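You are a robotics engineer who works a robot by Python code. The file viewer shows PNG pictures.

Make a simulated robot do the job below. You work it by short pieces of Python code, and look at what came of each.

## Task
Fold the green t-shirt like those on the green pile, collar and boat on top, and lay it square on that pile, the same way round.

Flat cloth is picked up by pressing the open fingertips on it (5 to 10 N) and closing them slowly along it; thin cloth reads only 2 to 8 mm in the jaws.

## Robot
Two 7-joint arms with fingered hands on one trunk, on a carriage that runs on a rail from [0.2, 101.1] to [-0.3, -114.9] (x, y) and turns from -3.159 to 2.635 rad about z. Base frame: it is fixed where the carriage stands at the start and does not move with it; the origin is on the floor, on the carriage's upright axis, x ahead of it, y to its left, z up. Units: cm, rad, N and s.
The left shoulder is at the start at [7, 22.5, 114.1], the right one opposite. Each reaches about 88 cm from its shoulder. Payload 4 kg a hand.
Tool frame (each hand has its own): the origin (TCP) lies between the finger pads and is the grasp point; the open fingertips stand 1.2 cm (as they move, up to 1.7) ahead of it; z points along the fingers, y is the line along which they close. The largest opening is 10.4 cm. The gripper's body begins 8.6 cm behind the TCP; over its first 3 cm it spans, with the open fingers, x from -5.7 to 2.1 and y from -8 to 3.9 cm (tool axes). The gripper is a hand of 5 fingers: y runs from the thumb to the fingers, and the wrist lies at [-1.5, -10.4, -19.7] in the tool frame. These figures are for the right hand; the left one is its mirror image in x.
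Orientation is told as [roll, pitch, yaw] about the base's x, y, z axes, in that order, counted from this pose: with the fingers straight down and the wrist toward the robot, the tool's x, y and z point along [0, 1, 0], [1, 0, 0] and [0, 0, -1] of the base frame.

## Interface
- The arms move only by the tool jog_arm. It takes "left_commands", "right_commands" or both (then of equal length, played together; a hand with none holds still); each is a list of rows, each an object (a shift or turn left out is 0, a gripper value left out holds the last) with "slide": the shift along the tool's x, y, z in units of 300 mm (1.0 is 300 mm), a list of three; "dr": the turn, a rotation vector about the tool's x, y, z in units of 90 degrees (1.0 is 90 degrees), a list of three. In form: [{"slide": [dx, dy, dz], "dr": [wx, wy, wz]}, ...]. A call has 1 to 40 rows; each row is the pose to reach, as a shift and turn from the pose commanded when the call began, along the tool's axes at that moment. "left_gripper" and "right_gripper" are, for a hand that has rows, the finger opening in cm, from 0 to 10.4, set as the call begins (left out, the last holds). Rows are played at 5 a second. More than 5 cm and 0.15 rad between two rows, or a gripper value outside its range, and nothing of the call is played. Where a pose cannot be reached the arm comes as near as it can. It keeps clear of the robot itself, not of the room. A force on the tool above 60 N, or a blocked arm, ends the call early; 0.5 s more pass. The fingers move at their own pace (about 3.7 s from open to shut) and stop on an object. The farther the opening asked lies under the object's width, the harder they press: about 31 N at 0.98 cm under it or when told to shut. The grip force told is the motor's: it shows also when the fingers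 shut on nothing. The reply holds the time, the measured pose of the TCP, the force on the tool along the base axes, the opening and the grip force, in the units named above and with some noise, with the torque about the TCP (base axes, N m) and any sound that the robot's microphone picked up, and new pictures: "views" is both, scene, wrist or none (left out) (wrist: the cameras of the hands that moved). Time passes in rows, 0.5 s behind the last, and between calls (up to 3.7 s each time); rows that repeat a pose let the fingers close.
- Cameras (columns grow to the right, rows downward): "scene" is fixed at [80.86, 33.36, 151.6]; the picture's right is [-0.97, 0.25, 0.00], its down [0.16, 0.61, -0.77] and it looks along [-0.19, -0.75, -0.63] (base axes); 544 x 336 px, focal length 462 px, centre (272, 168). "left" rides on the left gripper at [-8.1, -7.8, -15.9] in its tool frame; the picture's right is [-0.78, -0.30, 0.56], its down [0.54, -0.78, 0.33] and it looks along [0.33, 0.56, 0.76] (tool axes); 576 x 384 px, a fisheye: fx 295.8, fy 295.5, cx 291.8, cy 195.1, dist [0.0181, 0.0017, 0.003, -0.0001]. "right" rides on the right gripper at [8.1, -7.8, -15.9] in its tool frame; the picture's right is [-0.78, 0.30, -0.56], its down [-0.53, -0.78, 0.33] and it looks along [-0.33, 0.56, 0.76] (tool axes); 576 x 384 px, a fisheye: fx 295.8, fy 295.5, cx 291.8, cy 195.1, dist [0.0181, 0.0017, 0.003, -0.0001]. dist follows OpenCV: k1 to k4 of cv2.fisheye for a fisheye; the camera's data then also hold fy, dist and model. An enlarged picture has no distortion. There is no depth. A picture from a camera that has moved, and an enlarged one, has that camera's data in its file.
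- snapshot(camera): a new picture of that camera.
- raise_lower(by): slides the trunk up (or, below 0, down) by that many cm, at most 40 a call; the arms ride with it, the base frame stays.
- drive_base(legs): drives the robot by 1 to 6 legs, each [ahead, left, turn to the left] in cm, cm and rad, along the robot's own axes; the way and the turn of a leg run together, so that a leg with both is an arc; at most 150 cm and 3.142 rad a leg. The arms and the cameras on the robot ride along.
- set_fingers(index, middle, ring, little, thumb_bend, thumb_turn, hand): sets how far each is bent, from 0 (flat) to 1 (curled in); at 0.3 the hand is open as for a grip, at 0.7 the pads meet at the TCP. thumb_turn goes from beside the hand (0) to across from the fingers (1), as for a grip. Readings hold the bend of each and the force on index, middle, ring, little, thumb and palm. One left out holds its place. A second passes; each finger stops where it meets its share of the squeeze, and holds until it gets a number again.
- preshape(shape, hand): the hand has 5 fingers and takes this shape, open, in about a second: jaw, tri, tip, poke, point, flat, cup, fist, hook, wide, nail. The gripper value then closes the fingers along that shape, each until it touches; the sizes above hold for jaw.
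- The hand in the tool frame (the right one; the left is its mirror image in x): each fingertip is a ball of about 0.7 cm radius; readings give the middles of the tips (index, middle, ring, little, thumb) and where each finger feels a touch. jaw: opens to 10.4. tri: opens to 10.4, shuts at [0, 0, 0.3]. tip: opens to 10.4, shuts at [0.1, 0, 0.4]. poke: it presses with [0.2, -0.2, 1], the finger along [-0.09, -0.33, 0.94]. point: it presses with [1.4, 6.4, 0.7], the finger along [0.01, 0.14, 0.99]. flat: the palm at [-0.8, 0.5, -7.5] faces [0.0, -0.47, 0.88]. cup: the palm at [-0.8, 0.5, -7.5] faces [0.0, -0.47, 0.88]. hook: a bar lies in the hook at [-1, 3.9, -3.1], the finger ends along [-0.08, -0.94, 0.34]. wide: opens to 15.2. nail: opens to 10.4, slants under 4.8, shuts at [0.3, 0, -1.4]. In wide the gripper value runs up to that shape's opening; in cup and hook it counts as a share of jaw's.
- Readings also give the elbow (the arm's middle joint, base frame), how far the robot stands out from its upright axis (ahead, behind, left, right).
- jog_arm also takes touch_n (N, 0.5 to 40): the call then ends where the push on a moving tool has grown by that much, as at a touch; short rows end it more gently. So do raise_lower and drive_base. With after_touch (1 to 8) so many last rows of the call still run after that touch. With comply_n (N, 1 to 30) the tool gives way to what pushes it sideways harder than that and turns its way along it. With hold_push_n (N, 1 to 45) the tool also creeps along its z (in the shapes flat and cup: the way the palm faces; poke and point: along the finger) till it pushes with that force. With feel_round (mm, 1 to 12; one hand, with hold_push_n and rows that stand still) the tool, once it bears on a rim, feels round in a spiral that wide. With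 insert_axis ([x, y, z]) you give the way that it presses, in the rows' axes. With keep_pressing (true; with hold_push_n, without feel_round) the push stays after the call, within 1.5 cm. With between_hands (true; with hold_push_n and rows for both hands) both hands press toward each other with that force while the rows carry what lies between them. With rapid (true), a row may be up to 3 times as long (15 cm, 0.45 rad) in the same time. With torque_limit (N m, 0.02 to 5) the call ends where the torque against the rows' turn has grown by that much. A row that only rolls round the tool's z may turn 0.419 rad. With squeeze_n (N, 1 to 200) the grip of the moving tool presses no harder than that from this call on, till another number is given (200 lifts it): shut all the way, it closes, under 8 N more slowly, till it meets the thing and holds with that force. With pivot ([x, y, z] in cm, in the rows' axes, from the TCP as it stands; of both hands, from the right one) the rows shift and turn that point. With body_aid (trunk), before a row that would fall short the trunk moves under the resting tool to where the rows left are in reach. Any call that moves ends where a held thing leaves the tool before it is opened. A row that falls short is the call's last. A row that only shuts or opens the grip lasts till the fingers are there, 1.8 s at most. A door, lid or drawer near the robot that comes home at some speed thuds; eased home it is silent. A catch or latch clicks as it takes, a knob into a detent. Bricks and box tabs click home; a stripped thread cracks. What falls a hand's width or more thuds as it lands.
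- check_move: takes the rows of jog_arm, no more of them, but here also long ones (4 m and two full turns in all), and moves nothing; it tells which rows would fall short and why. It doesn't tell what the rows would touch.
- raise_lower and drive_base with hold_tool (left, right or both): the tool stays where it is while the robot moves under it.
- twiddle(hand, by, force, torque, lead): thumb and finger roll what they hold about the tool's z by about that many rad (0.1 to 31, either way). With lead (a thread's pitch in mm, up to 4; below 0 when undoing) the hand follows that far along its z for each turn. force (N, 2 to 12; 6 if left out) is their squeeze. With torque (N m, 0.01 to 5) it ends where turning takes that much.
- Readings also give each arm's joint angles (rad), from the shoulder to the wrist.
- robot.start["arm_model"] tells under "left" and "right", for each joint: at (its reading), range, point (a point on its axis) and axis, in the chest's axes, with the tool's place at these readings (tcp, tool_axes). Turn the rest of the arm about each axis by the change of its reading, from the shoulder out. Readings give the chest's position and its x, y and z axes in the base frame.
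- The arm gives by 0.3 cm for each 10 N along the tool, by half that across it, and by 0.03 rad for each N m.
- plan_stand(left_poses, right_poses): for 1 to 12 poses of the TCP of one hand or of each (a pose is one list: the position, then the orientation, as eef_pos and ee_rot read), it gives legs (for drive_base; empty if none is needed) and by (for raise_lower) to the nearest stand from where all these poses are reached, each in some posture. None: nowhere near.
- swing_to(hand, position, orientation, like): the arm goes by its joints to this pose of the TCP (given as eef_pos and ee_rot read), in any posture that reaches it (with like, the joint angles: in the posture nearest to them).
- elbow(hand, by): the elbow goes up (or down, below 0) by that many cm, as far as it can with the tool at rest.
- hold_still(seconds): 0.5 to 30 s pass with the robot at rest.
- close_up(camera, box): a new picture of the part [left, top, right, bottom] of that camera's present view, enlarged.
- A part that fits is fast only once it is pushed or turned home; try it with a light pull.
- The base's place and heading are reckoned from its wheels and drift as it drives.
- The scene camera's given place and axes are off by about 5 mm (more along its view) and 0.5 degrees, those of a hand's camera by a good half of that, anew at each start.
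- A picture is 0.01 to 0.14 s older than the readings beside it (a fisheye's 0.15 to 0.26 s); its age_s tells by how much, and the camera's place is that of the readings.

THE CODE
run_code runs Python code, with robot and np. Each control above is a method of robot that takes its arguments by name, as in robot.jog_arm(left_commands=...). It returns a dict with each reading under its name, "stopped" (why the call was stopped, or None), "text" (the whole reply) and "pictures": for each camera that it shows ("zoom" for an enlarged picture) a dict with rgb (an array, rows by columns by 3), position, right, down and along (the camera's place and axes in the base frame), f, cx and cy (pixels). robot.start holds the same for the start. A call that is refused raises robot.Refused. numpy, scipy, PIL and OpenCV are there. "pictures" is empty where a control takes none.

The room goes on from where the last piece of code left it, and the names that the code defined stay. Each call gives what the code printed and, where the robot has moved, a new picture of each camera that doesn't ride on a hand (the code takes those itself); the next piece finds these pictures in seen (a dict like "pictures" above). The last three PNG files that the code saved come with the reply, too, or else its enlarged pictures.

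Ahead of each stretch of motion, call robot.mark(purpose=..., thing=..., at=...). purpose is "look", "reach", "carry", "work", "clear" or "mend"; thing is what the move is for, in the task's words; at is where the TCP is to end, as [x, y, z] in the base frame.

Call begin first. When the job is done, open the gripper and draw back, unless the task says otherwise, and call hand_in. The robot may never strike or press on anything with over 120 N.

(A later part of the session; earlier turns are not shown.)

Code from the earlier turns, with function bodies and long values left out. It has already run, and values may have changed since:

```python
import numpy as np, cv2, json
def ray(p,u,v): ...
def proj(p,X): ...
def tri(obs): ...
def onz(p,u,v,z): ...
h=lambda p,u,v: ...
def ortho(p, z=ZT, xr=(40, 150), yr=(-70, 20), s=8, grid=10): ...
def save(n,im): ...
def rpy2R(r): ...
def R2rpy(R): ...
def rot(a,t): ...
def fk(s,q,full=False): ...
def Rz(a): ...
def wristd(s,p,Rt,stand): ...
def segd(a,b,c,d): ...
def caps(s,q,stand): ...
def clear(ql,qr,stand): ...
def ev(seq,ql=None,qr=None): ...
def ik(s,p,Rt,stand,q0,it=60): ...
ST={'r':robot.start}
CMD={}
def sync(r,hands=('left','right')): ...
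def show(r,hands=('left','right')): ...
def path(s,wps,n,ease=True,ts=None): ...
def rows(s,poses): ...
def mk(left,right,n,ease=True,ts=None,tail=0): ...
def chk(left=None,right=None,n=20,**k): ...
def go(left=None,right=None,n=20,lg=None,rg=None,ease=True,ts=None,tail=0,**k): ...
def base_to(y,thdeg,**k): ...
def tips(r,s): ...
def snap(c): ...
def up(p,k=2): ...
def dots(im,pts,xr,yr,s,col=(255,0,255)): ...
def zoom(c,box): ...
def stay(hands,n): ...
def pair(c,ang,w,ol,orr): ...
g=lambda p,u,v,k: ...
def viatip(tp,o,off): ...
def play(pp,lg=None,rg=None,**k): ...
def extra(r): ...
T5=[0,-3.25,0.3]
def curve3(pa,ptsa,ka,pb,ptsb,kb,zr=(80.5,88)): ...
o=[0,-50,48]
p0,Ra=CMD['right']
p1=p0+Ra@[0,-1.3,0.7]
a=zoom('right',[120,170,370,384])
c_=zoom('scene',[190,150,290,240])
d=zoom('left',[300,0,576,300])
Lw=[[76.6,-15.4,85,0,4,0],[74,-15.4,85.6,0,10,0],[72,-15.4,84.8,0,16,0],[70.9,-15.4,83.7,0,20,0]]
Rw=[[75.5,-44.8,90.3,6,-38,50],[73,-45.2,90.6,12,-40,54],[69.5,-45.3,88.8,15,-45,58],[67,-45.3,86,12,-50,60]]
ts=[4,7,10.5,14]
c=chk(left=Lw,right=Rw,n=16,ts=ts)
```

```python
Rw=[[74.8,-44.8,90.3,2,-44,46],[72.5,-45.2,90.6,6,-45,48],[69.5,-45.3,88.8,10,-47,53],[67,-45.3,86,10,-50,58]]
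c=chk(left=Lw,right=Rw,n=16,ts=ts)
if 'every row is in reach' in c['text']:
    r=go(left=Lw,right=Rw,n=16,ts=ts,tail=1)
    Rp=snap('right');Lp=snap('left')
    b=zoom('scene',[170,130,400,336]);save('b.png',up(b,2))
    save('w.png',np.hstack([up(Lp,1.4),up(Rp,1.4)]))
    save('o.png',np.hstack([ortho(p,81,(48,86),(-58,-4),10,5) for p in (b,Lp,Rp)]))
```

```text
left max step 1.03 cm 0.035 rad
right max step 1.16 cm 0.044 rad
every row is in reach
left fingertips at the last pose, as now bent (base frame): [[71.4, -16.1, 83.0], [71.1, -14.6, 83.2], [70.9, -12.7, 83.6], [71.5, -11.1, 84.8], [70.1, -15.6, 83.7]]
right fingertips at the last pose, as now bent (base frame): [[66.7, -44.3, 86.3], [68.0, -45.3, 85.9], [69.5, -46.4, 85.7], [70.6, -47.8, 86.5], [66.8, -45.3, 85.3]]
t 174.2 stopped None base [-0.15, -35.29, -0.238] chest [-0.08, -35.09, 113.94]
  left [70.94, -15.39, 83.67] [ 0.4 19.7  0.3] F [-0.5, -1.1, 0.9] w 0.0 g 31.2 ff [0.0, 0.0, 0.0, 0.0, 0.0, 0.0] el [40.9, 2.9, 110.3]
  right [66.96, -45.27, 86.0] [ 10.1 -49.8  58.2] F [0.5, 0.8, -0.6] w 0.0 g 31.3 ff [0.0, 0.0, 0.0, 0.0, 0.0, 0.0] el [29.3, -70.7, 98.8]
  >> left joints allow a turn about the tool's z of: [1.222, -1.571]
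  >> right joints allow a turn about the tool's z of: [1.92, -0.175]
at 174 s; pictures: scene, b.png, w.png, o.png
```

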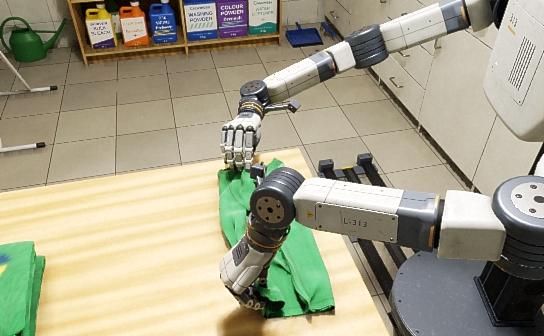

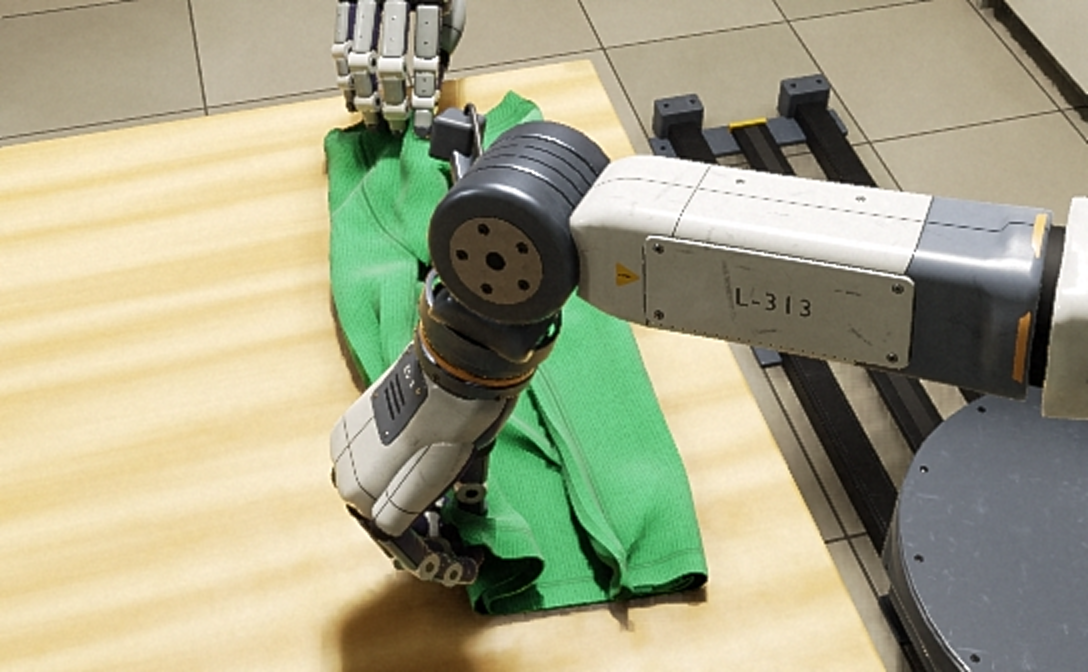

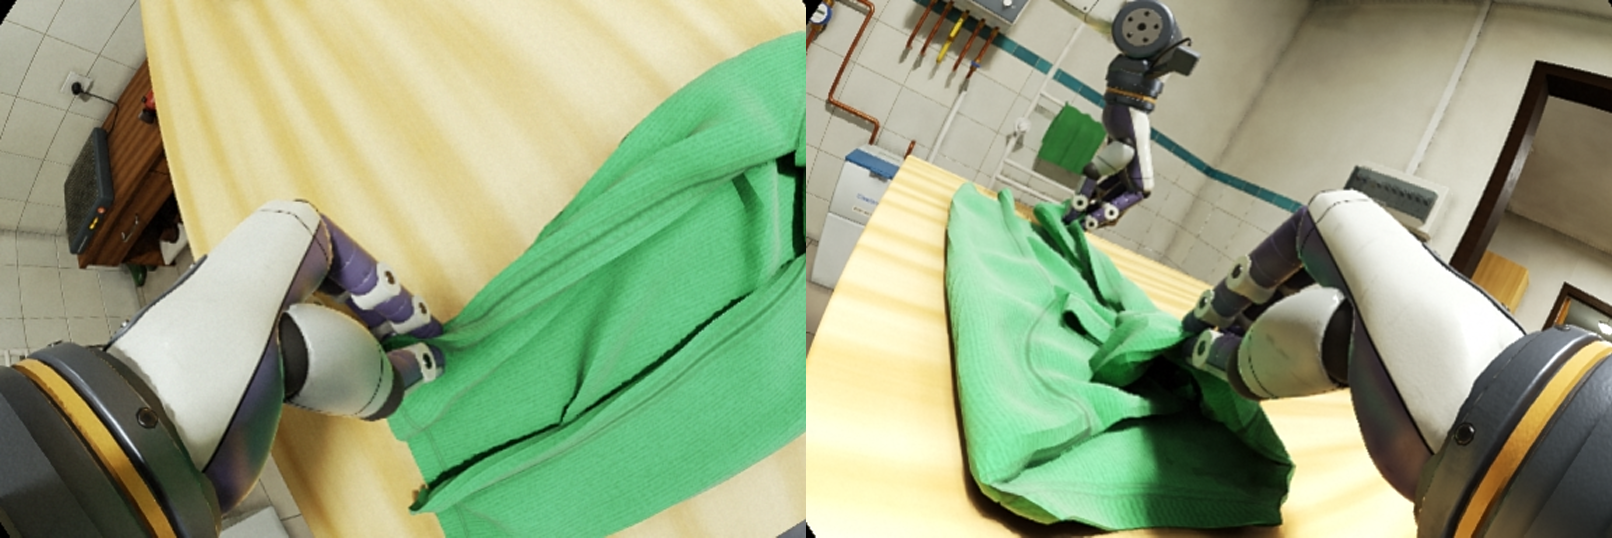

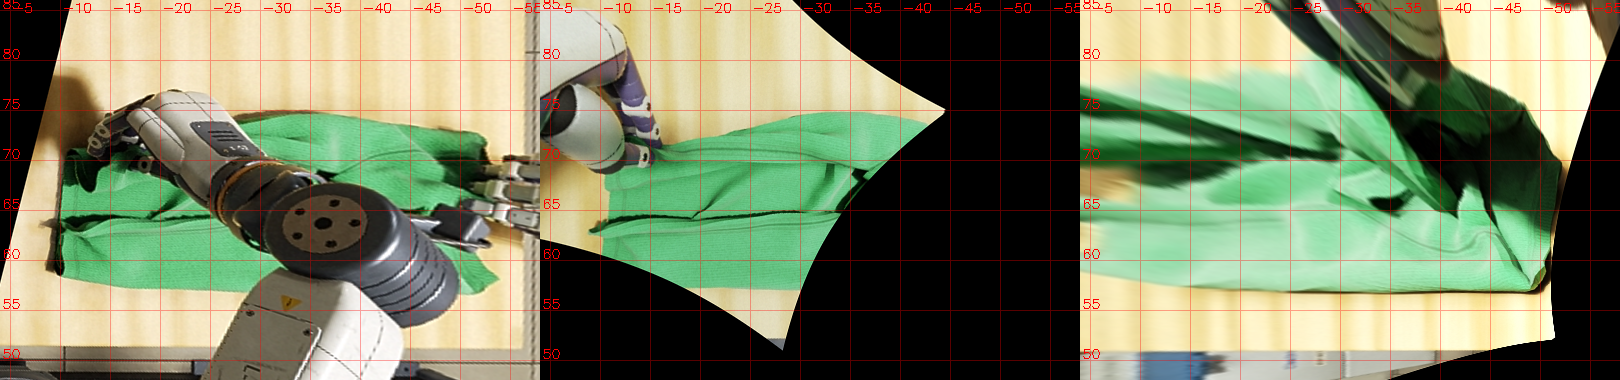

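```python
c_=zoom('scene',[225,255,345,330]);d=zoom('left',[250,170,480,384]);a=zoom('right',[90,120,370,384])
save('a.png',(np.clip((np.hstack([up(d,1.4),up(a,1.4)])/255.)**0.85,0,1)*255));save('c.png',up(c_,2))
```

```text
at 174 s; pictures: a.png, c.png
```

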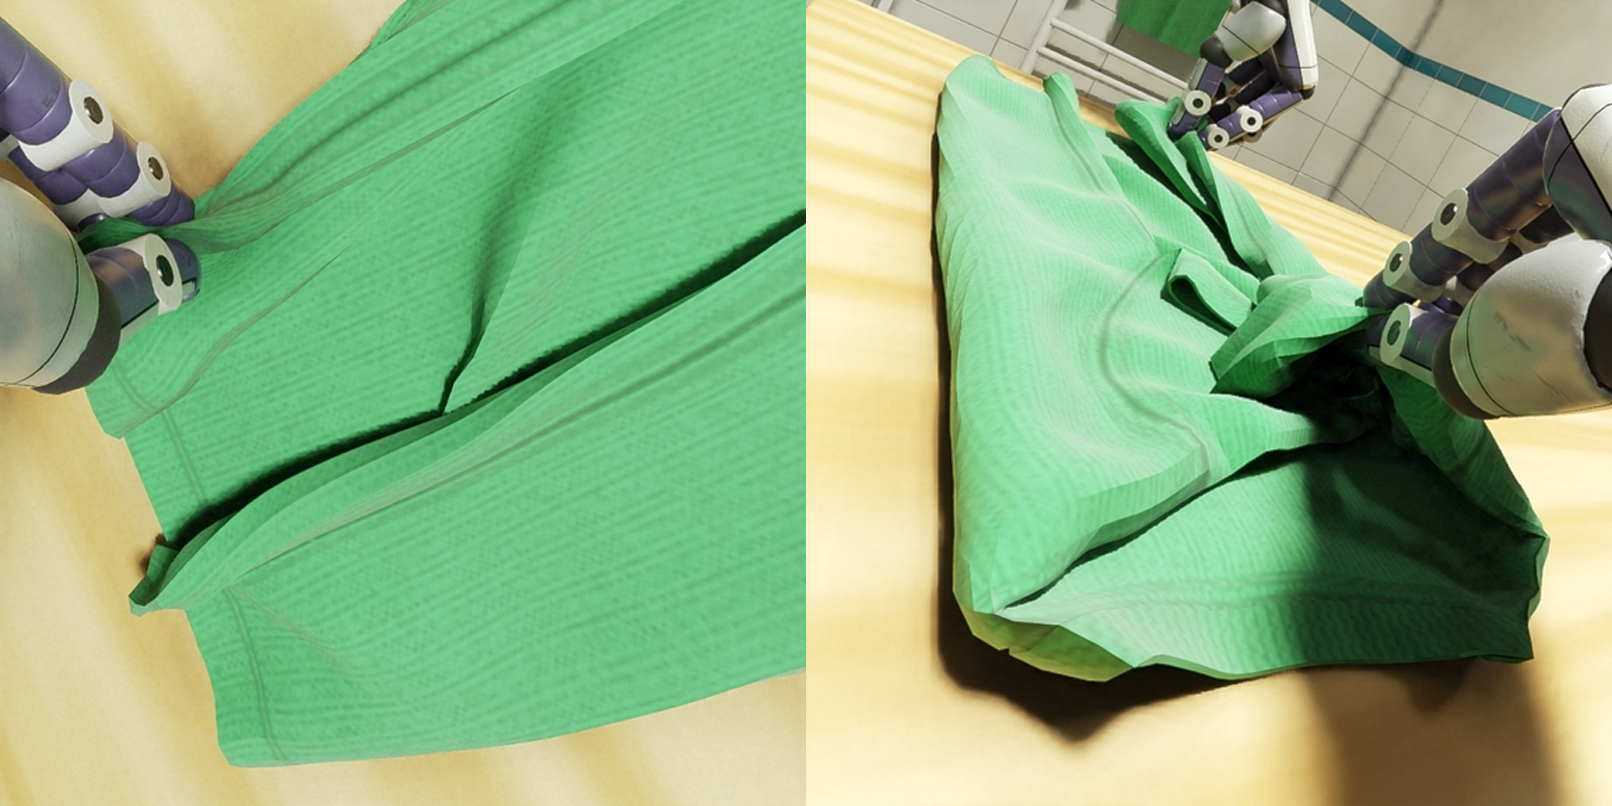

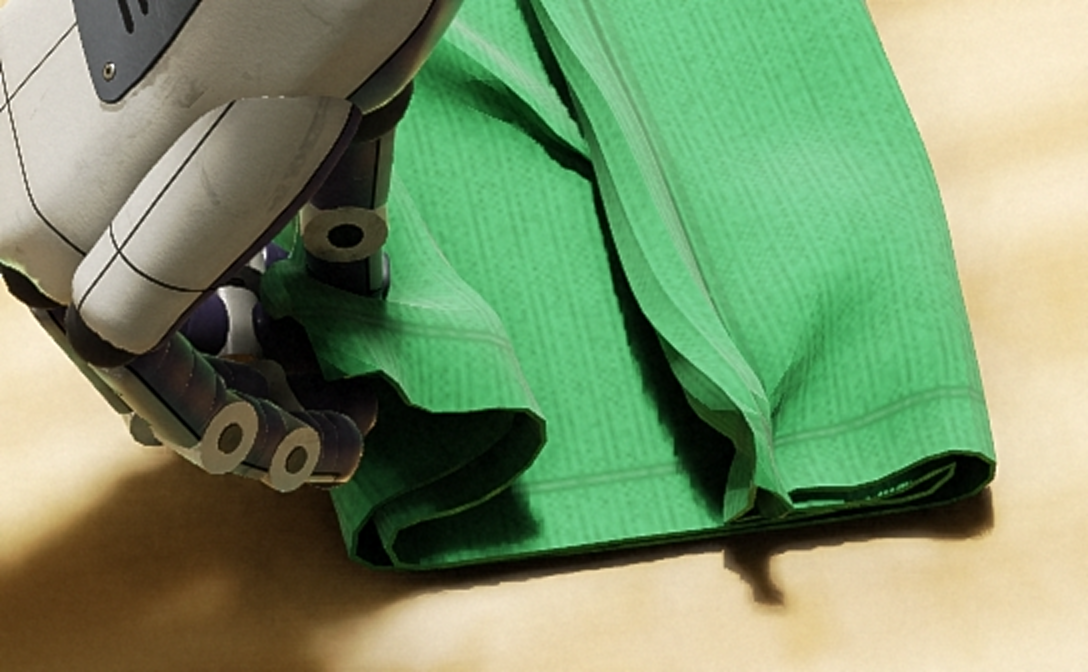

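```python
r=go(left=[[73.1,-15.4,82.9,0,18,0]],right=[[65.6,-45.2,84.6,5,-50,58]],n=6)
robot.mark(purpose='clear',thing='far side of the green t-shirt',at=[66,-8,96])
Lw=[[73.1,-15.4,83.3,0,16,0],[71.3,-15.2,84.2,0,12,0],[67.5,-14.8,84.2,0,8,0],[65.5,-12,89,0,4,0],[64,-4,96,0,0,0]]
Rw=[[65.5,-45.5,85.6,5,-50,58],[64.3,-47.5,86.3,4,-48,58],[63,-50,87.5,2,-44,56],[61.5,-54,91,0,-35,48],[60,-58,96,0,-20,35]]
ts=[7,10,14,18,23]
c=chk(left=Lw,right=Rw,n=23,ts=ts)
if 'every row is in reach' in c['text']:
    r=go(left=Lw,right=Rw,n=23,ts=ts,lg=3.6,rg=4,tail=1)
    Rp=snap('right');Lp=snap('left')
    b=zoom('scene',[180,140,380,330]);save('b.png',up(b,2))
    save('w.png',np.hstack([up(Lp,1.4),up(Rp,1.4)]))
    save('o.png',np.hstack([ortho(p,81,(48,86),(-58,-4),10,5) for p in (b,Lp,Rp)]))
```

```text
t 176.0 stopped None base [-0.15, -35.29, -0.238] chest [-0.08, -35.08, 113.94]
  left [73.1, -15.42, 82.89] [ 0.4 18.1  0.2] F [-0.5, -0.9, 0.8] w 0.0 g 30.7 ff [0.0, 0.0, 0.1, 0.0, 0.0, 0.0] el [41.7, 1.5, 109.8]
  right [65.56, -45.16, 84.69] [  5.  -49.9  58.3] F [0.3, 1.1, -0.8] w 0.0 g 30.8 ff [0.0, 0.1, 0.0, 0.0, 0.0, 0.0] el [26.8, -73.4, 97.0]
  >> left joints allow a turn about the tool's z of: [1.047, -1.396]
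  >> right joints allow a turn about the tool's z of: [3.665, -0.524]
left max step 2.60 cm 0.026 rad
right max step 1.66 cm 0.077 rad
every row is in reach
left fingertips at the last pose, as now bent (base frame): [[64.7, -4.8, 95.5], [64.3, -3.3, 95.6], [64.0, -1.4, 95.9], [64.2, 0.2, 97.3], [63.2, -4.3, 95.7]]
right fingertips at the last pose, as now bent (base frame): [[60.2, -57.0, 95.8], [60.8, -58.6, 95.9], [61.6, -60.2, 96.1], [62.3, -61.6, 97.3], [59.6, -58.1, 95.6]]
t 181.4 stopped None base [-0.15, -35.29, -0.238] chest [-0.08, -35.1, 113.94]
  left [63.97, -4.11, 96.05] [0.1 0.1 0.2] F [-1.0, 0.1, 0.2] w 3.64 g 0.0 ff [0.0, 0.0, 0.0, 0.0, 0.0, 0.0] el [27.3, 15.6, 113.8]
  right [59.94, -58.04, 96.08] [ -0.1 -20.1  35.1] F [0.1, 0.4, -0.7] w 4.06 g 0.1 ff [0.0, 0.1, 0.0, 0.0, 0.1, 0.0] el [22.5, -82.1, 126.4]
  >> left joints allow a turn about the tool's z of: [3.142, -2.793]
  >> right joints allow a turn about the tool's z of: [0.175, -6.283]
at 181 s; pictures: scene, b.png, w.png, o.png
```

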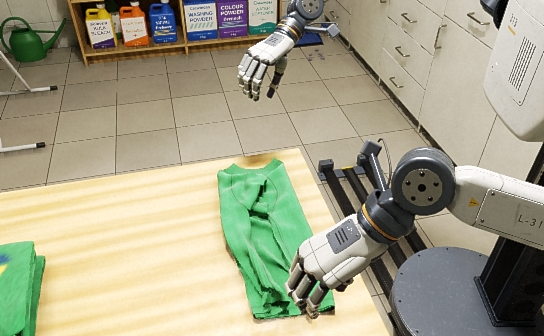

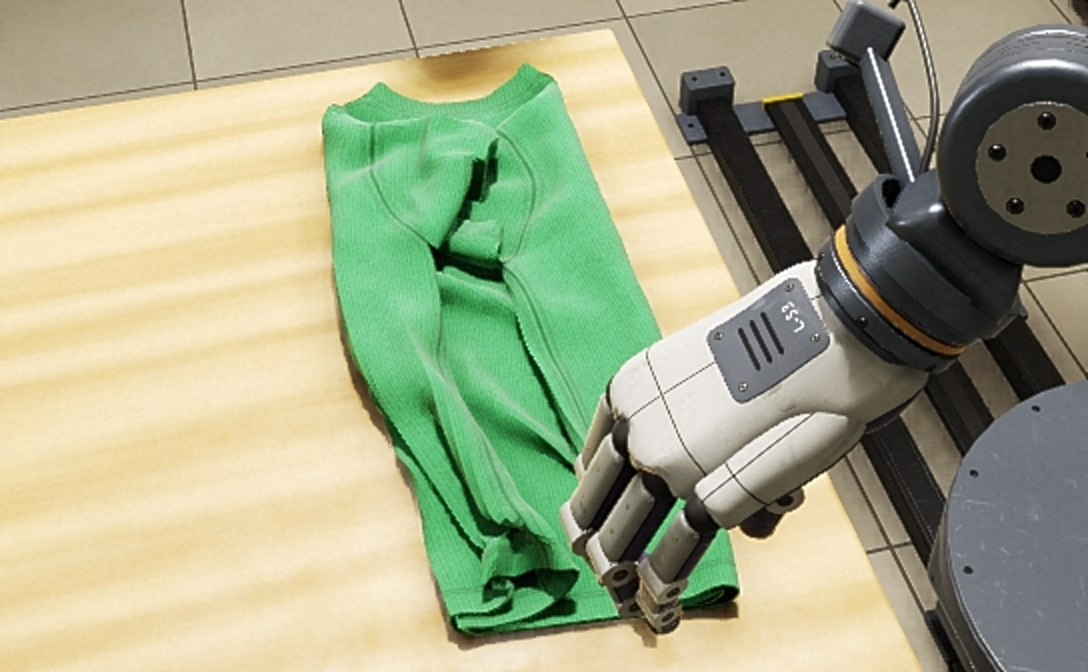

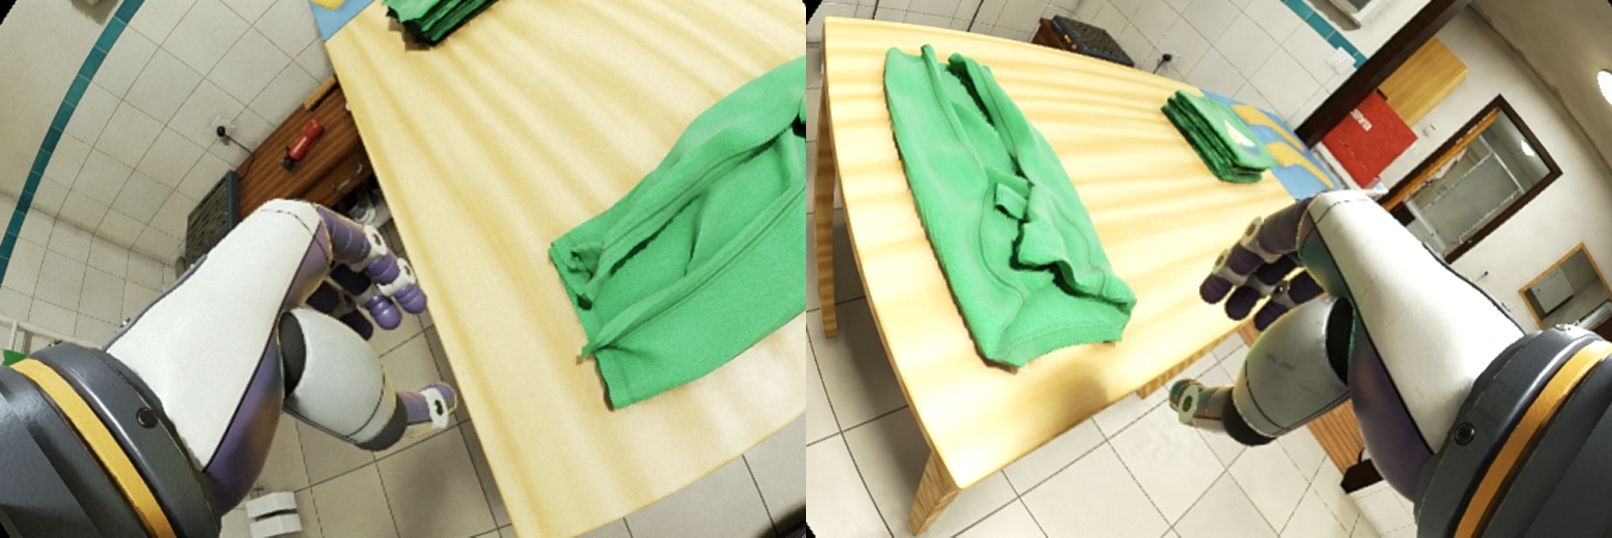

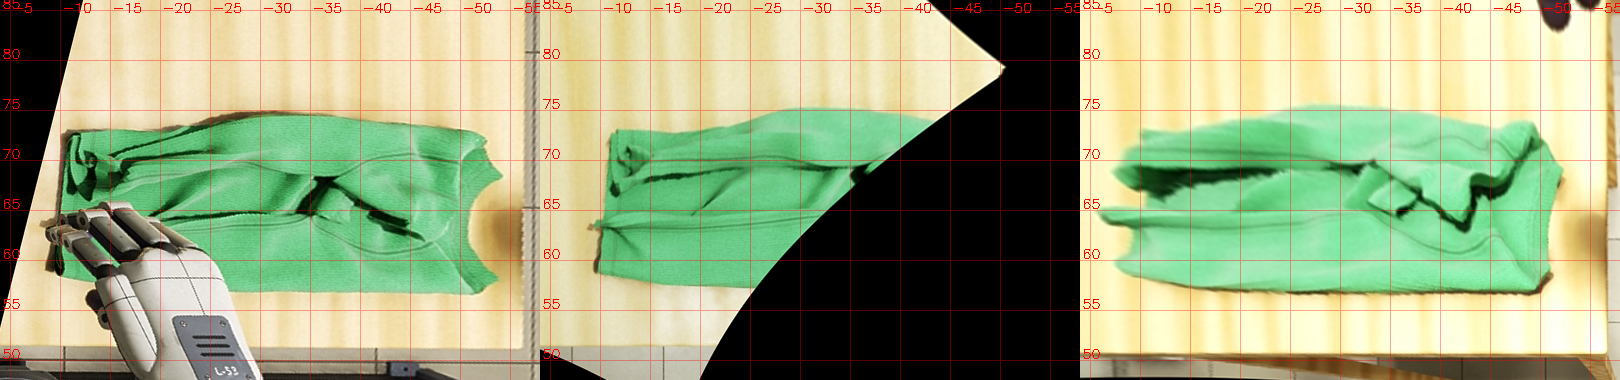

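```python
a0=zoom('right',[110,150,280,290])
robot.mark(purpose='reach',thing='collar of the green t-shirt',at=[63.3,-50.3,86.5])
sync(ST['r'])
Lw=[[64,-25,96,0,0,-35],[63.5,-44,92,0,6,-72],[63.3,-50.3,87,0,12,-86]]
Rw=[[54,-63,98,0,-24,30],[47,-67,99,0,-30,25],[43,-68,99,0,-33,25]]
ts=[22,42,52]
c=chk(left=Lw,right=Rw,n=20,ts=ts)
if 'every row is in reach' in c['text']:
    r=go(left=Lw,right=Rw,n=20,ts=ts,lg=3.0,tail=1)
    a=zoom('left',[200,150,480,384]);c_=zoom('scene',[205,135,305,215]);e=zoom('right',[100,60,300,260])
    save('a.png',np.hstack([up(a,1.4),up(e,1.4)]));save('c.png',up(c_,2));save('a0.png',up(a0,1.5))
    print(tips(r,'left').round(1))
```

```text
left max step 3.02 cm 0.096 rad
right max step 1.22 cm 0.020 rad
every row is in reach
left fingertips at the last pose, as now bent (base frame): [[62.9, -52.6, 86.0], [64.6, -52.5, 86.0], [66.3, -52.6, 86.4], [67.7, -52.8, 87.5], [63.1, -47.6, 87.2]]
right fingertips at the last pose, as now bent (base frame): [[45.1, -66.3, 100.2], [45.8, -67.9, 100.2], [46.4, -69.5, 100.6], [46.6, -71.0, 101.7], [41.1, -68.9, 97.3]]
t 185.9 stopped None base [-0.15, -35.29, -0.238] chest [-0.08, -35.08, 113.95]
  left [63.26, -50.26, 86.94] [  0.3  12.2 -86.2] F [-0.7, 0.0, 0.1] w 3.08 g 0.2 ff [0.0, 0.0, 0.1, 0.0, 0.1, 0.0] el [45.8, -18.0, 109.7]
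  right [43.06, -67.94, 99.07] [  0.1 -32.9  24.9] F [0.2, 0.2, -0.6] w 4.06 g 0.0 ff [0.0, 0.1, 0.0, 0.1, 0.0, 0.0] el [-1.4, -92.4, 117.3]
  >> left joints allow a turn about the tool's z of: [0.524, -2.443]
  >> right joints allow a turn about the tool's z of: [2.269, 0.0]
[[ 62.8 -52.4  86.1]
 [ 64.5 -52.3  86.1]
 [ 66.2 -52.3  86.4]
 [ 67.6 -52.7  87.7]
 [ 63.2 -48.   87.2]]
at 186 s; pictures: scene, a.png, c.png, a0.png
```

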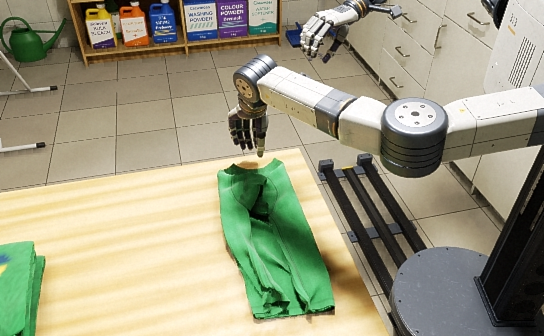

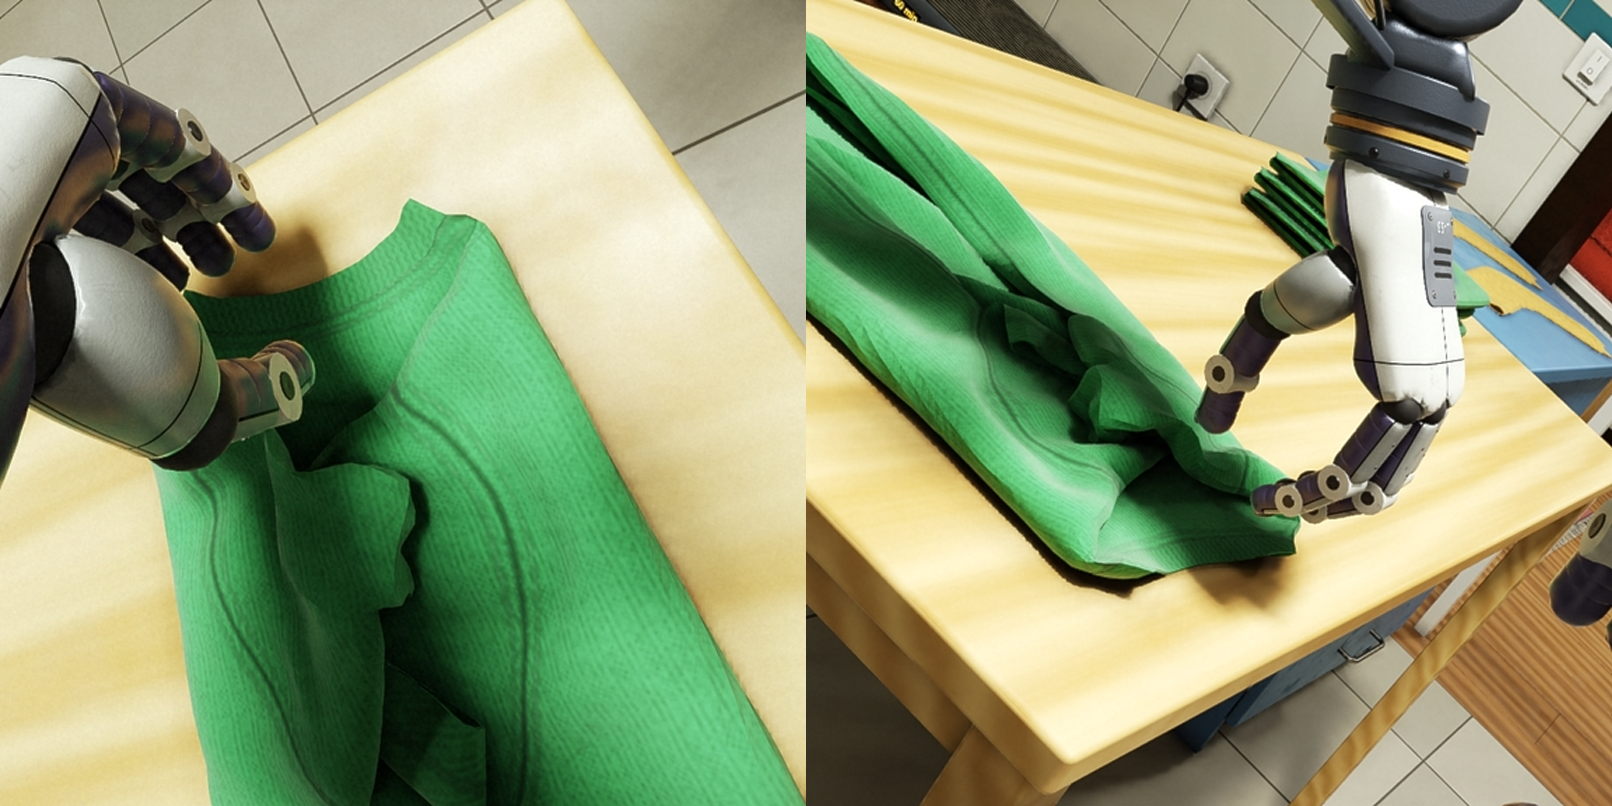

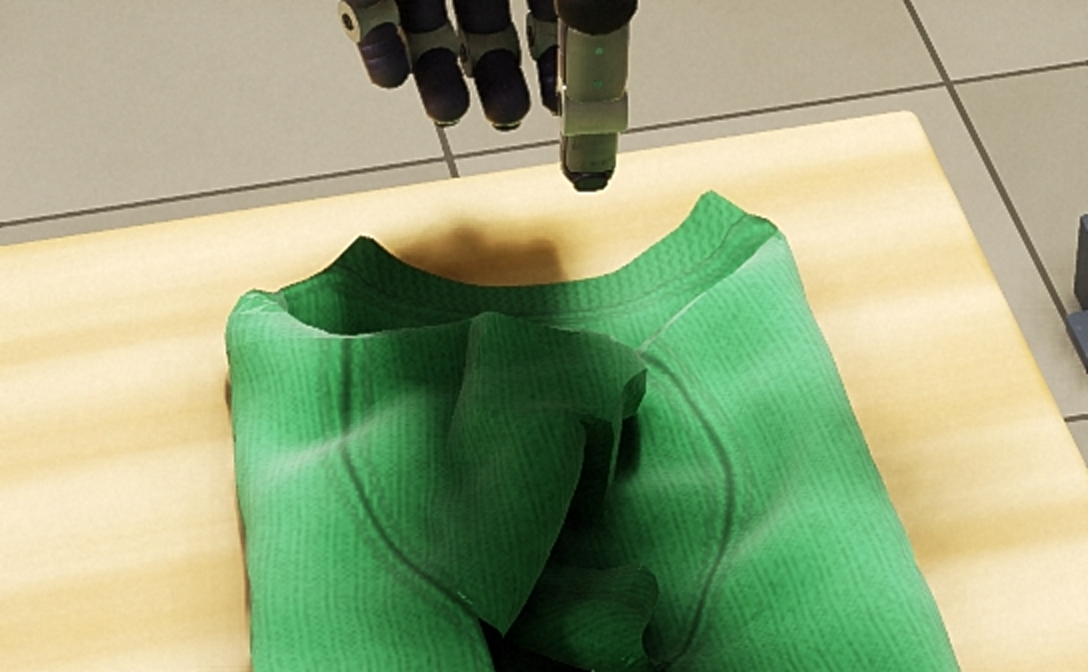

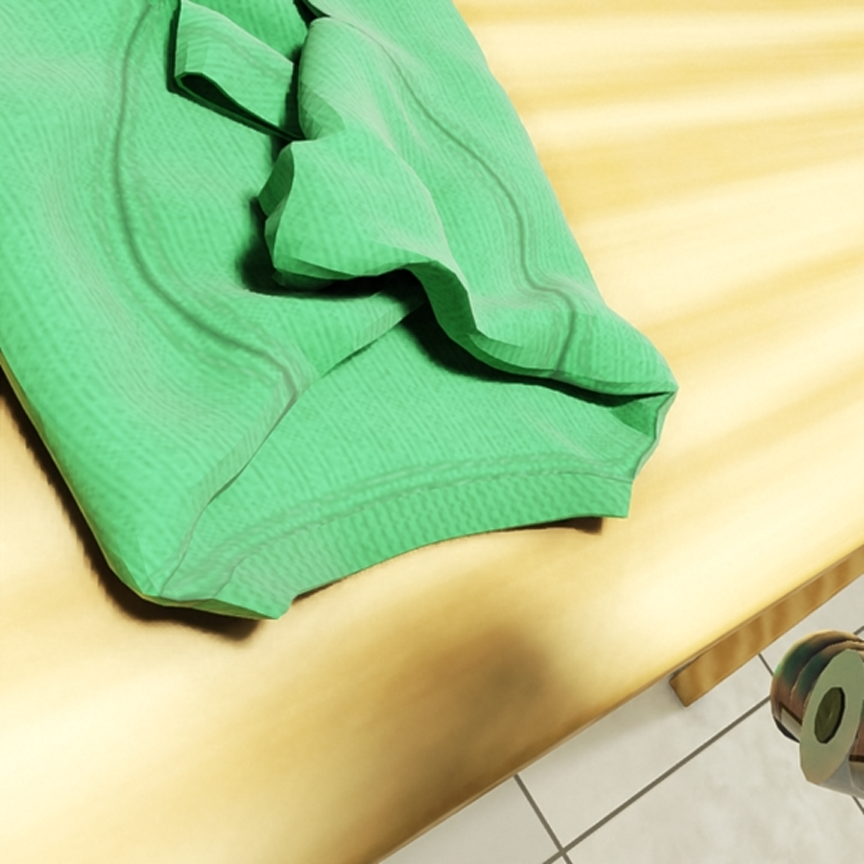

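```python
print('near tip',tri([g(a,410,199,1.4),g(c_,711,190,2),g(a0,278,618,1.5)]))
print('far tip',tri([g(c_,362,236,2),g(a0,628,517,1.5)]))
print('near sh',tri([g(a,478,222,1.4),g(c_,777,228,2),g(a0,148,598,1.5)]))
print('far sh',tri([g(c_,245,292,2),g(a0,676,388,1.5)]))
print('sleeve top',tri([g(c_,485,313,2),g(a0,440,265,1.5)]))
curve3(a0,[(380,562),(430,543),(480,530),(540,522)],1.5,c_,[(400,262),(440,279),(480,287),(530,286),(580,280),(615,272),(650,250)],2,zr=(80,84))
xr,yr=(54,76),(-58,-40)
T=tips(r,'left');save('o.png',np.hstack([dots(ortho(p,80.6,xr,yr,28,5),T,xr,yr,28) for p in (a,a0,c_)]))
```

```text
near tip (array([ 58.52, -51.68,  82.68]), [0.05, 0.08, 0.12])
far tip (array([ 68.5 , -52.78,  81.99]), [0.17, 0.17])
near sh (array([ 56.92, -50.11,  82.13]), [0.1, 0.14, 0.24])
far sh (array([ 72.2 , -50.05,  82.77]), [0.25, 0.25])
sleeve top (array([ 66.08, -45.33,  84.46]), [0.5, 0.5])
(380, 562) [ 62.11 -50.84  80.9 ] 0.7
(430, 543) [ 63.55 -50.88  80.85] 0.6
(480, 530) [ 64.93 -51.09  80.9 ] 0.8
(540, 522) [ 66.53 -51.58  81.05] 0.3
at 186 s; pictures: o.png
```

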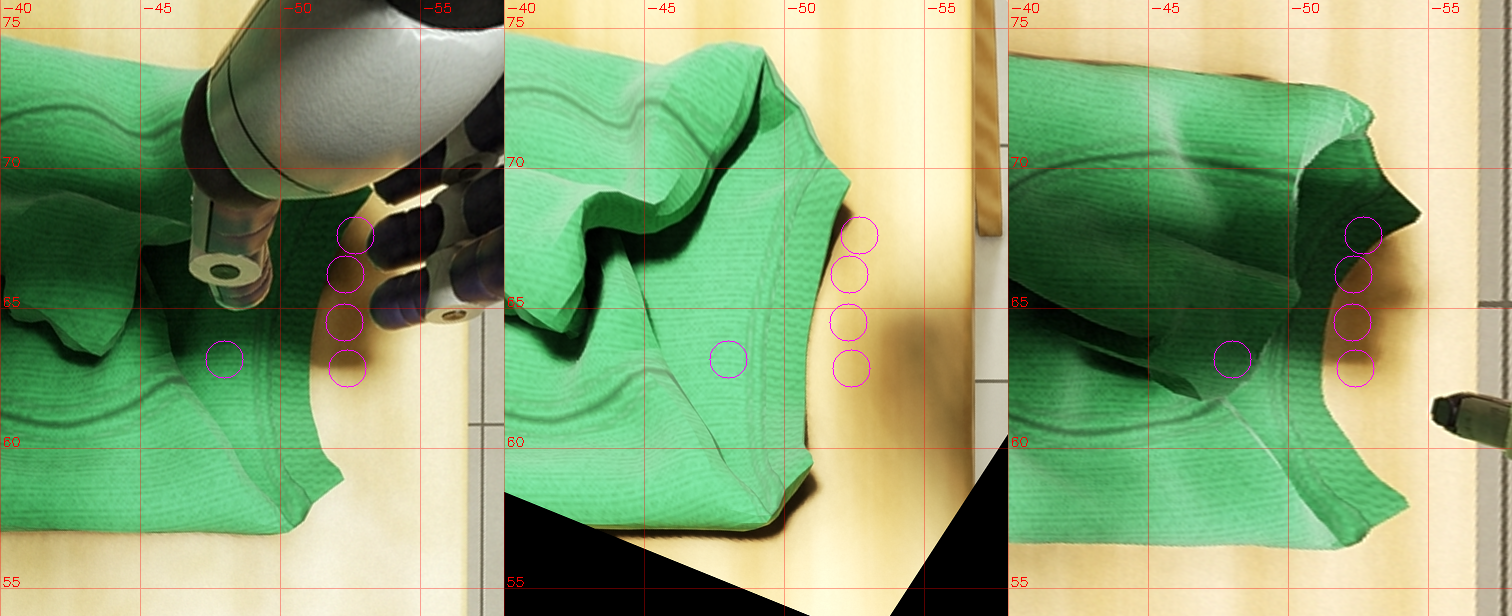

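```python
r=go(left=[[63.3,-49.8,83.8,0,6,-86],[63.3,-49.3,82.0,0,1,-86]],n=6,lg=2.7)
r=go(left=[[63.3,-49.3,81.5,0,0.5,-86]],n=2,ease=False,tail=3,hold_push_n=6)
r=play(stay(['left'],8),lg=0,hold_push_n=6)
robot.mark(purpose='work',thing='fold the green t-shirt in half',at=[63.8,-11,86])
Lw=[[63.3,-48.6,85,0,0,-86],[63.4,-45,90.5,0,-5,-86],[63.5,-38.5,95.5,0,-13,-85],[63.6,-31,97.3,0,-22,-84]]
c=chk(left=Lw,n=16)
if 'every row is in reach' in c['text']:
    r=go(left=Lw,n=16,tail=1)
    a=zoom('left',[150,150,520,384]);c_=zoom('scene',[180,130,380,330]);e=zoom('right',[60,20,300,260])
    save('a.png',np.hstack([up(a,1.4),up(e,1.4)]));save('c.png',up(c_,2))
```

```text
t 187.5 stopped None base [-0.15, -35.29, -0.238] chest [-0.08, -35.09, 113.9]
  left [63.32, -49.22, 81.92] [  0.2   1.  -86.2] F [-0.5, 0.0, 0.2] w 2.8 g 0.1 ff [0.1, 0.1, 0.0, 0.1, 0.0, 0.1] el [45.1, -13.5, 105.3]
  >> left joints allow a turn about the tool's z of: [0.698, -2.793]
t 189.1 stopped None base [-0.15, -35.29, -0.238] chest [-0.17, -35.07, 113.9]
  left [63.33, -49.28, 81.38] [  0.2   0.6 -86.2] F [-1.1, 0.7, 7.0] w 2.52 g 0.1 ff [0.0, 0.1, 0.0, 0.0, 0.0, 0.0] el [44.9, -13.6, 104.9]
  >> left_mean force: [-1.15, 1.09, 7.89]
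  >> right_mean force: [0.52, 0.25, -0.41]
  >> left joints allow a turn about the tool's z of: [0.698, -2.793]
t 192.6 stopped None base [-0.15, -35.29, -0.238] chest [-0.17, -35.07, 113.9]
  left [63.25, -49.33, 81.4] [  0.2   0.4 -86.2] F [-1.8, 0.2, 4.9] w 0.0 g 30.9 ff [0.1, 0.1, 0.0, 0.1, 0.1, 0.0] el [44.9, -13.5, 104.8]
  >> left_mean force: [-0.46, 1.07, 6.13]
  >> right_mean force: [0.17, 0.43, -0.57]
  >> left joints allow a turn about the tool's z of: [0.698, -2.793]
left max step 1.97 cm 0.039 rad
every row is in reach
left fingertips at the last pose, as now bent (base frame): [[62.9, -31.0, 96.8], [64.8, -31.4, 96.8], [66.4, -30.7, 97.0], [67.8, -30.2, 98.3], [64.0, -31.1, 97.2]]
t 196.5 stopped None base [-0.15, -35.29, -0.238] chest [-0.09, -35.08, 113.93]
  left [63.64, -30.92, 97.11] [  0.1 -21.7 -83.9] F [-0.5, 0.4, 0.7] w 0.0 g 2.7 ff [0.1, 0.0, 0.0, 0.1, 0.0, 0.0] el [38.3, 5.7, 107.0]
  >> left joints allow a turn about the tool's z of: [2.269, -3.491]
at 197 s; pictures: scene, a.png, c.png
```

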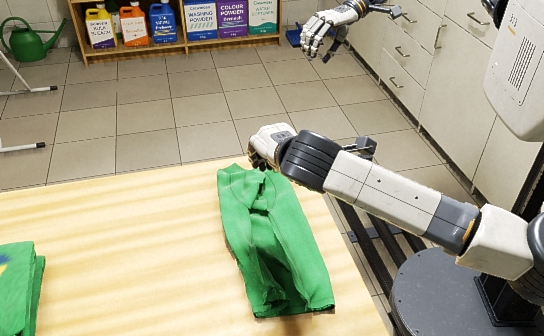

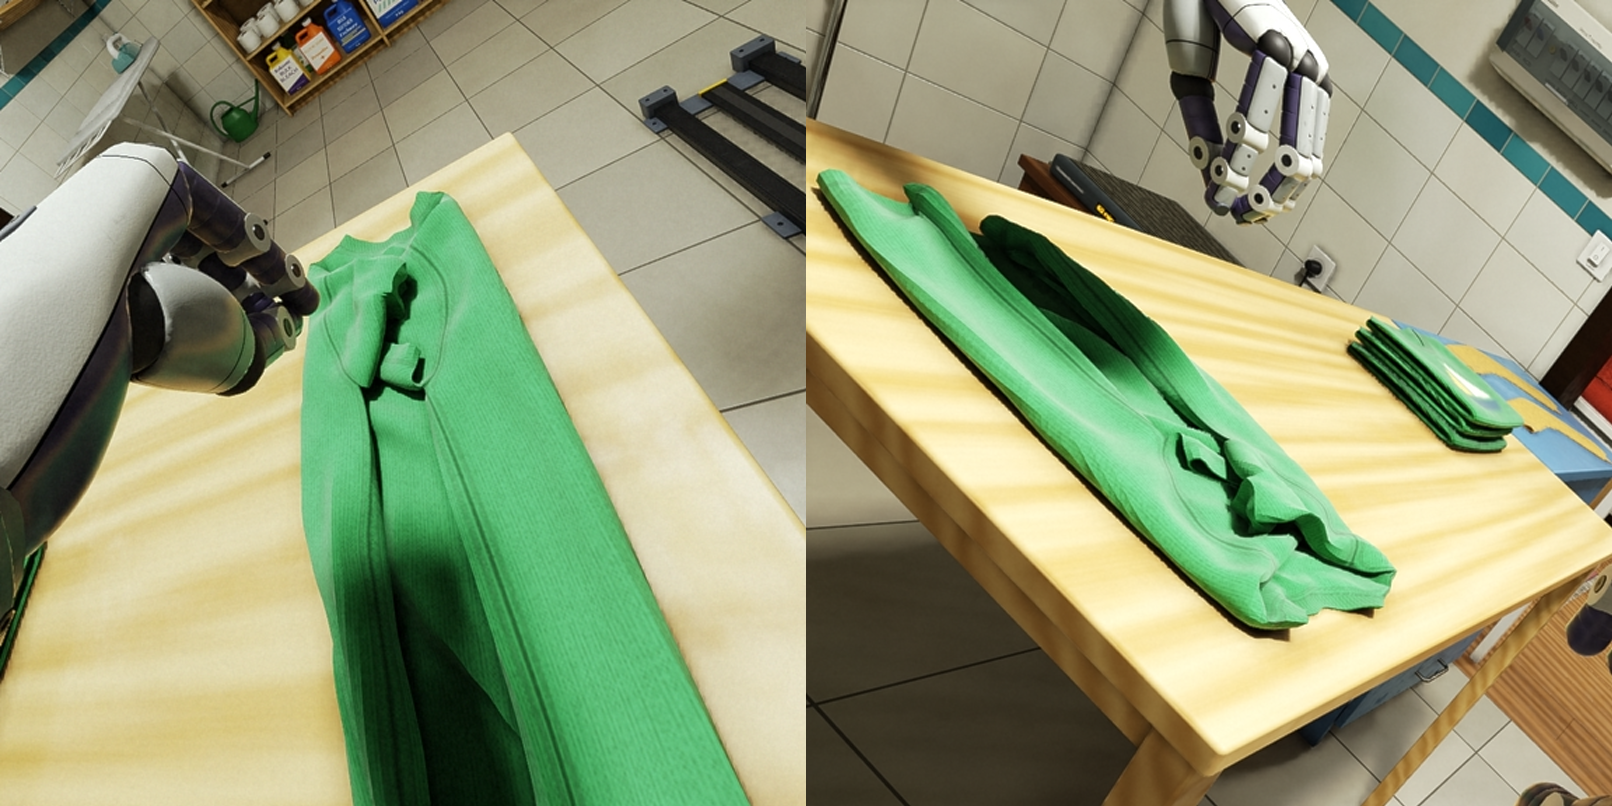

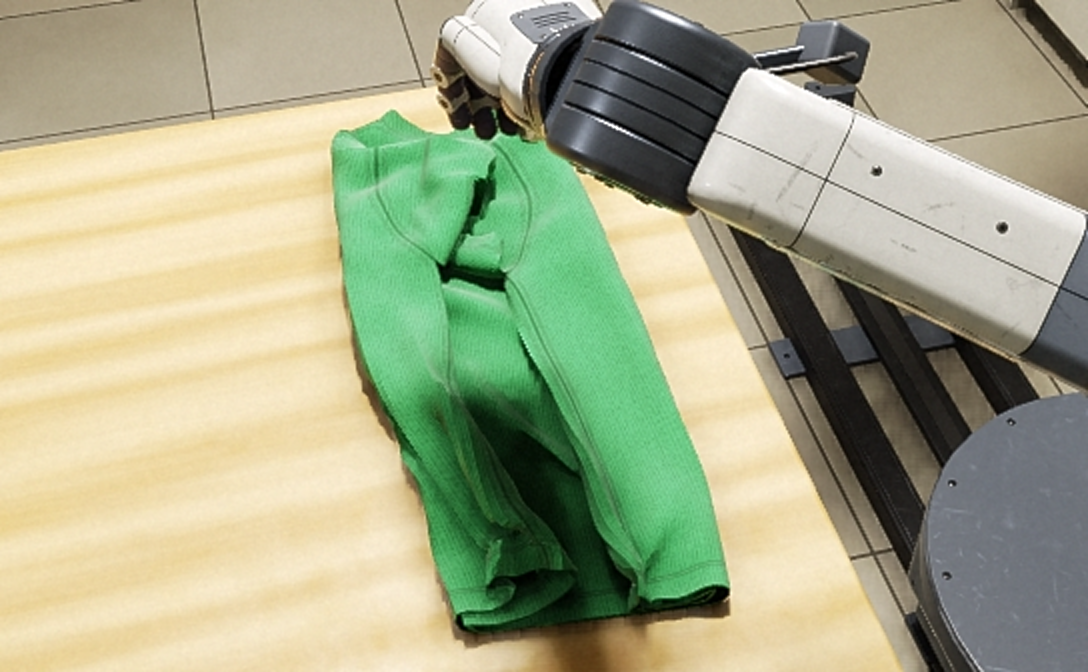

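```python
e=zoom('right',[165,150,255,240]);a=zoom('left',[330,200,450,300])
save('a.png',np.hstack([up(a,1.4),up(e,1.4)]))
xr,yr=(54,76),(-58,-40)
save('o.png',np.hstack([ortho(p,81,xr,yr,28,5) for p in (a,e)]))
print(r['left_fingertips'],r['left_bend'])
```

```text
[[-0.86, 0.2, 0.43], [1.2, 0.55, 0.49], [2.82, 0.46, 0.03], [4.21, 0.56, -1.15], [0.38, -0.21, 0.13]] [0.7, 0.7, 0.71, 0.71, 0.72, 1.0]
at 197 s; pictures: a.png, o.png
```

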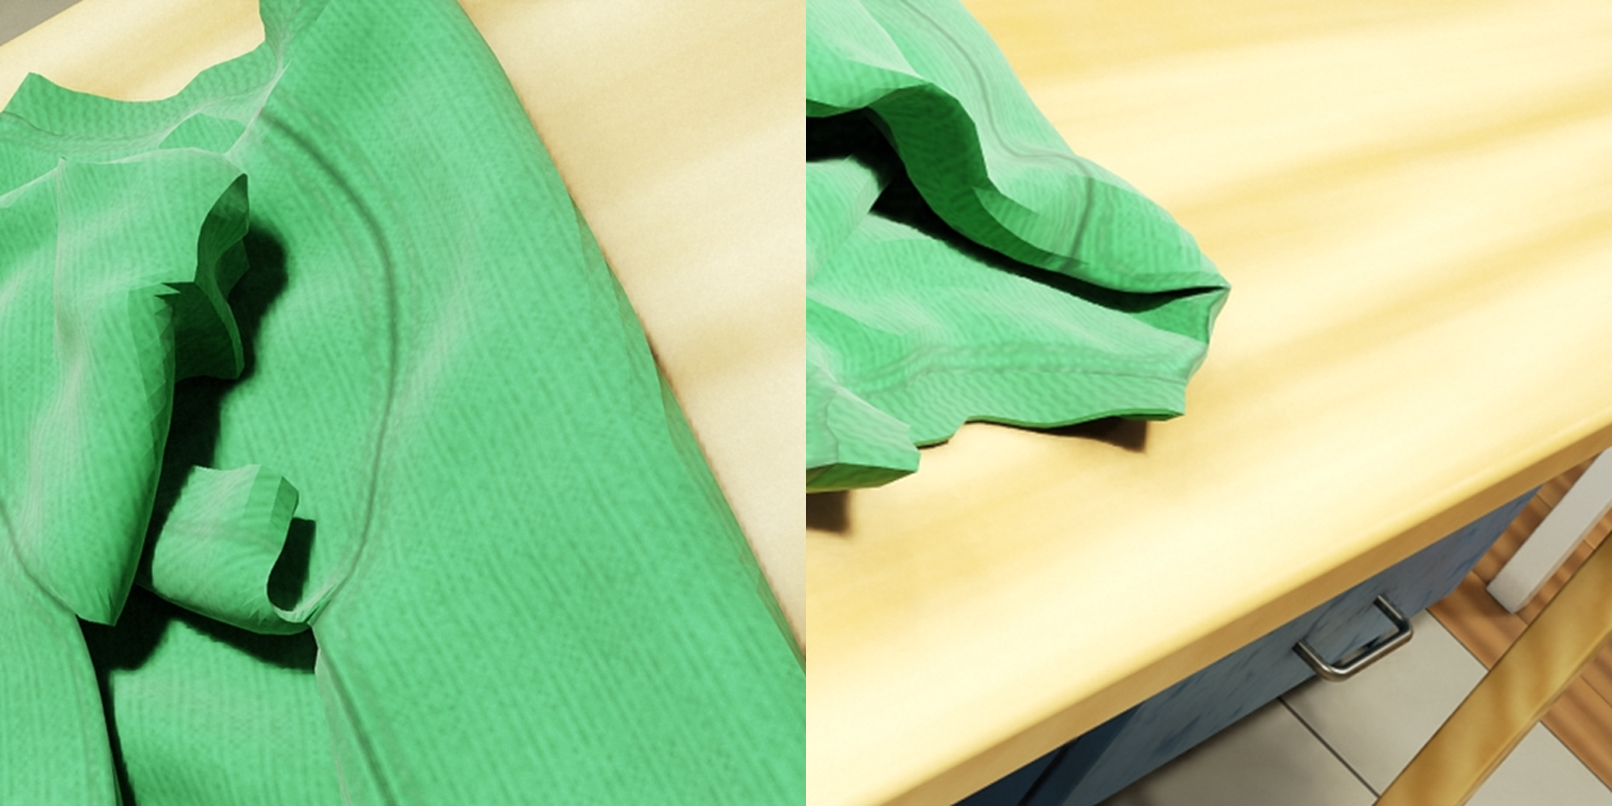

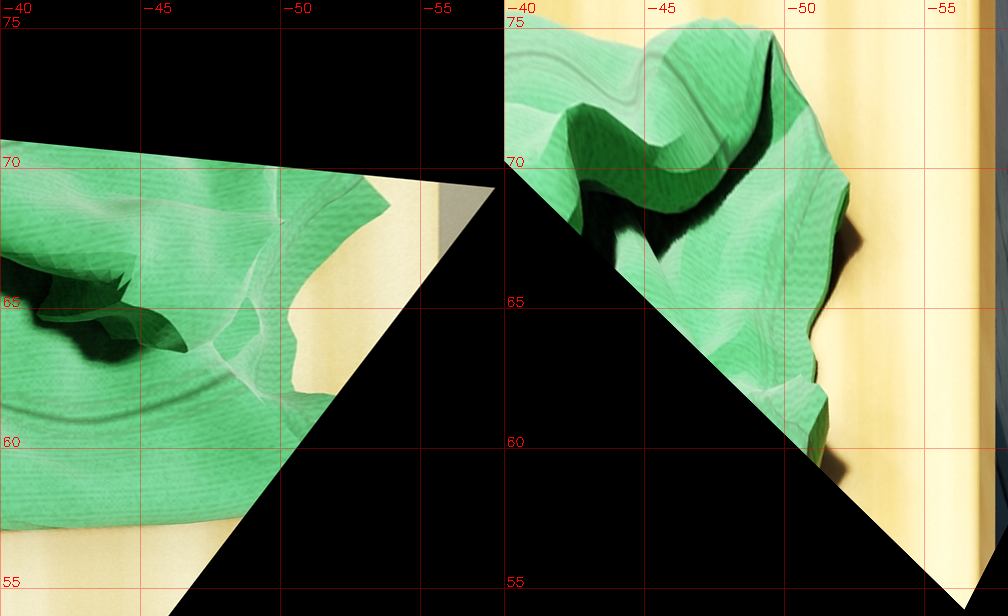

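```python
robot.mark(purpose='mend',thing='collar of the green t-shirt',at=[64.6,-51,82.6])
sync(ST['r'])
MID=[1.1,3.05,0.39]
Lw=[[64.2,-46,93,0,5,-86],viatip([65.9,-54.2,84.5],[0,20,-88],MID),viatip([65.9,-53.9,81.25],[0,22,-88],MID)]
c=chk(left=Lw,n=16)
if 'every row is in reach' in c['text']:
    r=go(left=Lw,n=16,lg=4.7,tail=1)
    print(tips(r,'left').round(2))
    e=zoom('right',[160,150,280,270]);a=zoom('left',[220,160,420,360])
    save('a.png',np.hstack([up(a,1.4),up(e,1.4)]))
```

```text
left max step 2.25 cm 0.060 rad
every row is in reach
left fingertips at the last pose, as now bent (base frame): [[63.9, -51.5, 82.3], [65.9, -51.5, 82.1], [67.5, -51.5, 82.5], [68.9, -52.2, 83.6], [65.0, -51.1, 82.7]]
t 200.2 stopped None base [-0.15, -35.29, -0.238] chest [-0.08, -35.08, 113.82]
  left [64.69, -51.32, 82.76] [ -0.2  21.9 -88.1] F [-0.5, -0.2, 0.1] w 4.65 g 0.0 ff [0.0, 0.0, 0.1, 0.1, 0.0, 0.0] el [43.8, -26.2, 108.6]
  >> left joints allow a turn about the tool's z of: [0.0, -1.92]
[[ 64.19 -54.11  81.15]
 [ 65.85 -53.99  81.22]
 [ 67.57 -54.09  81.51]
 [ 68.96 -54.66  82.69]
 [ 64.7  -48.25  83.7 ]]
at 200 s; pictures: scene, a.png
```

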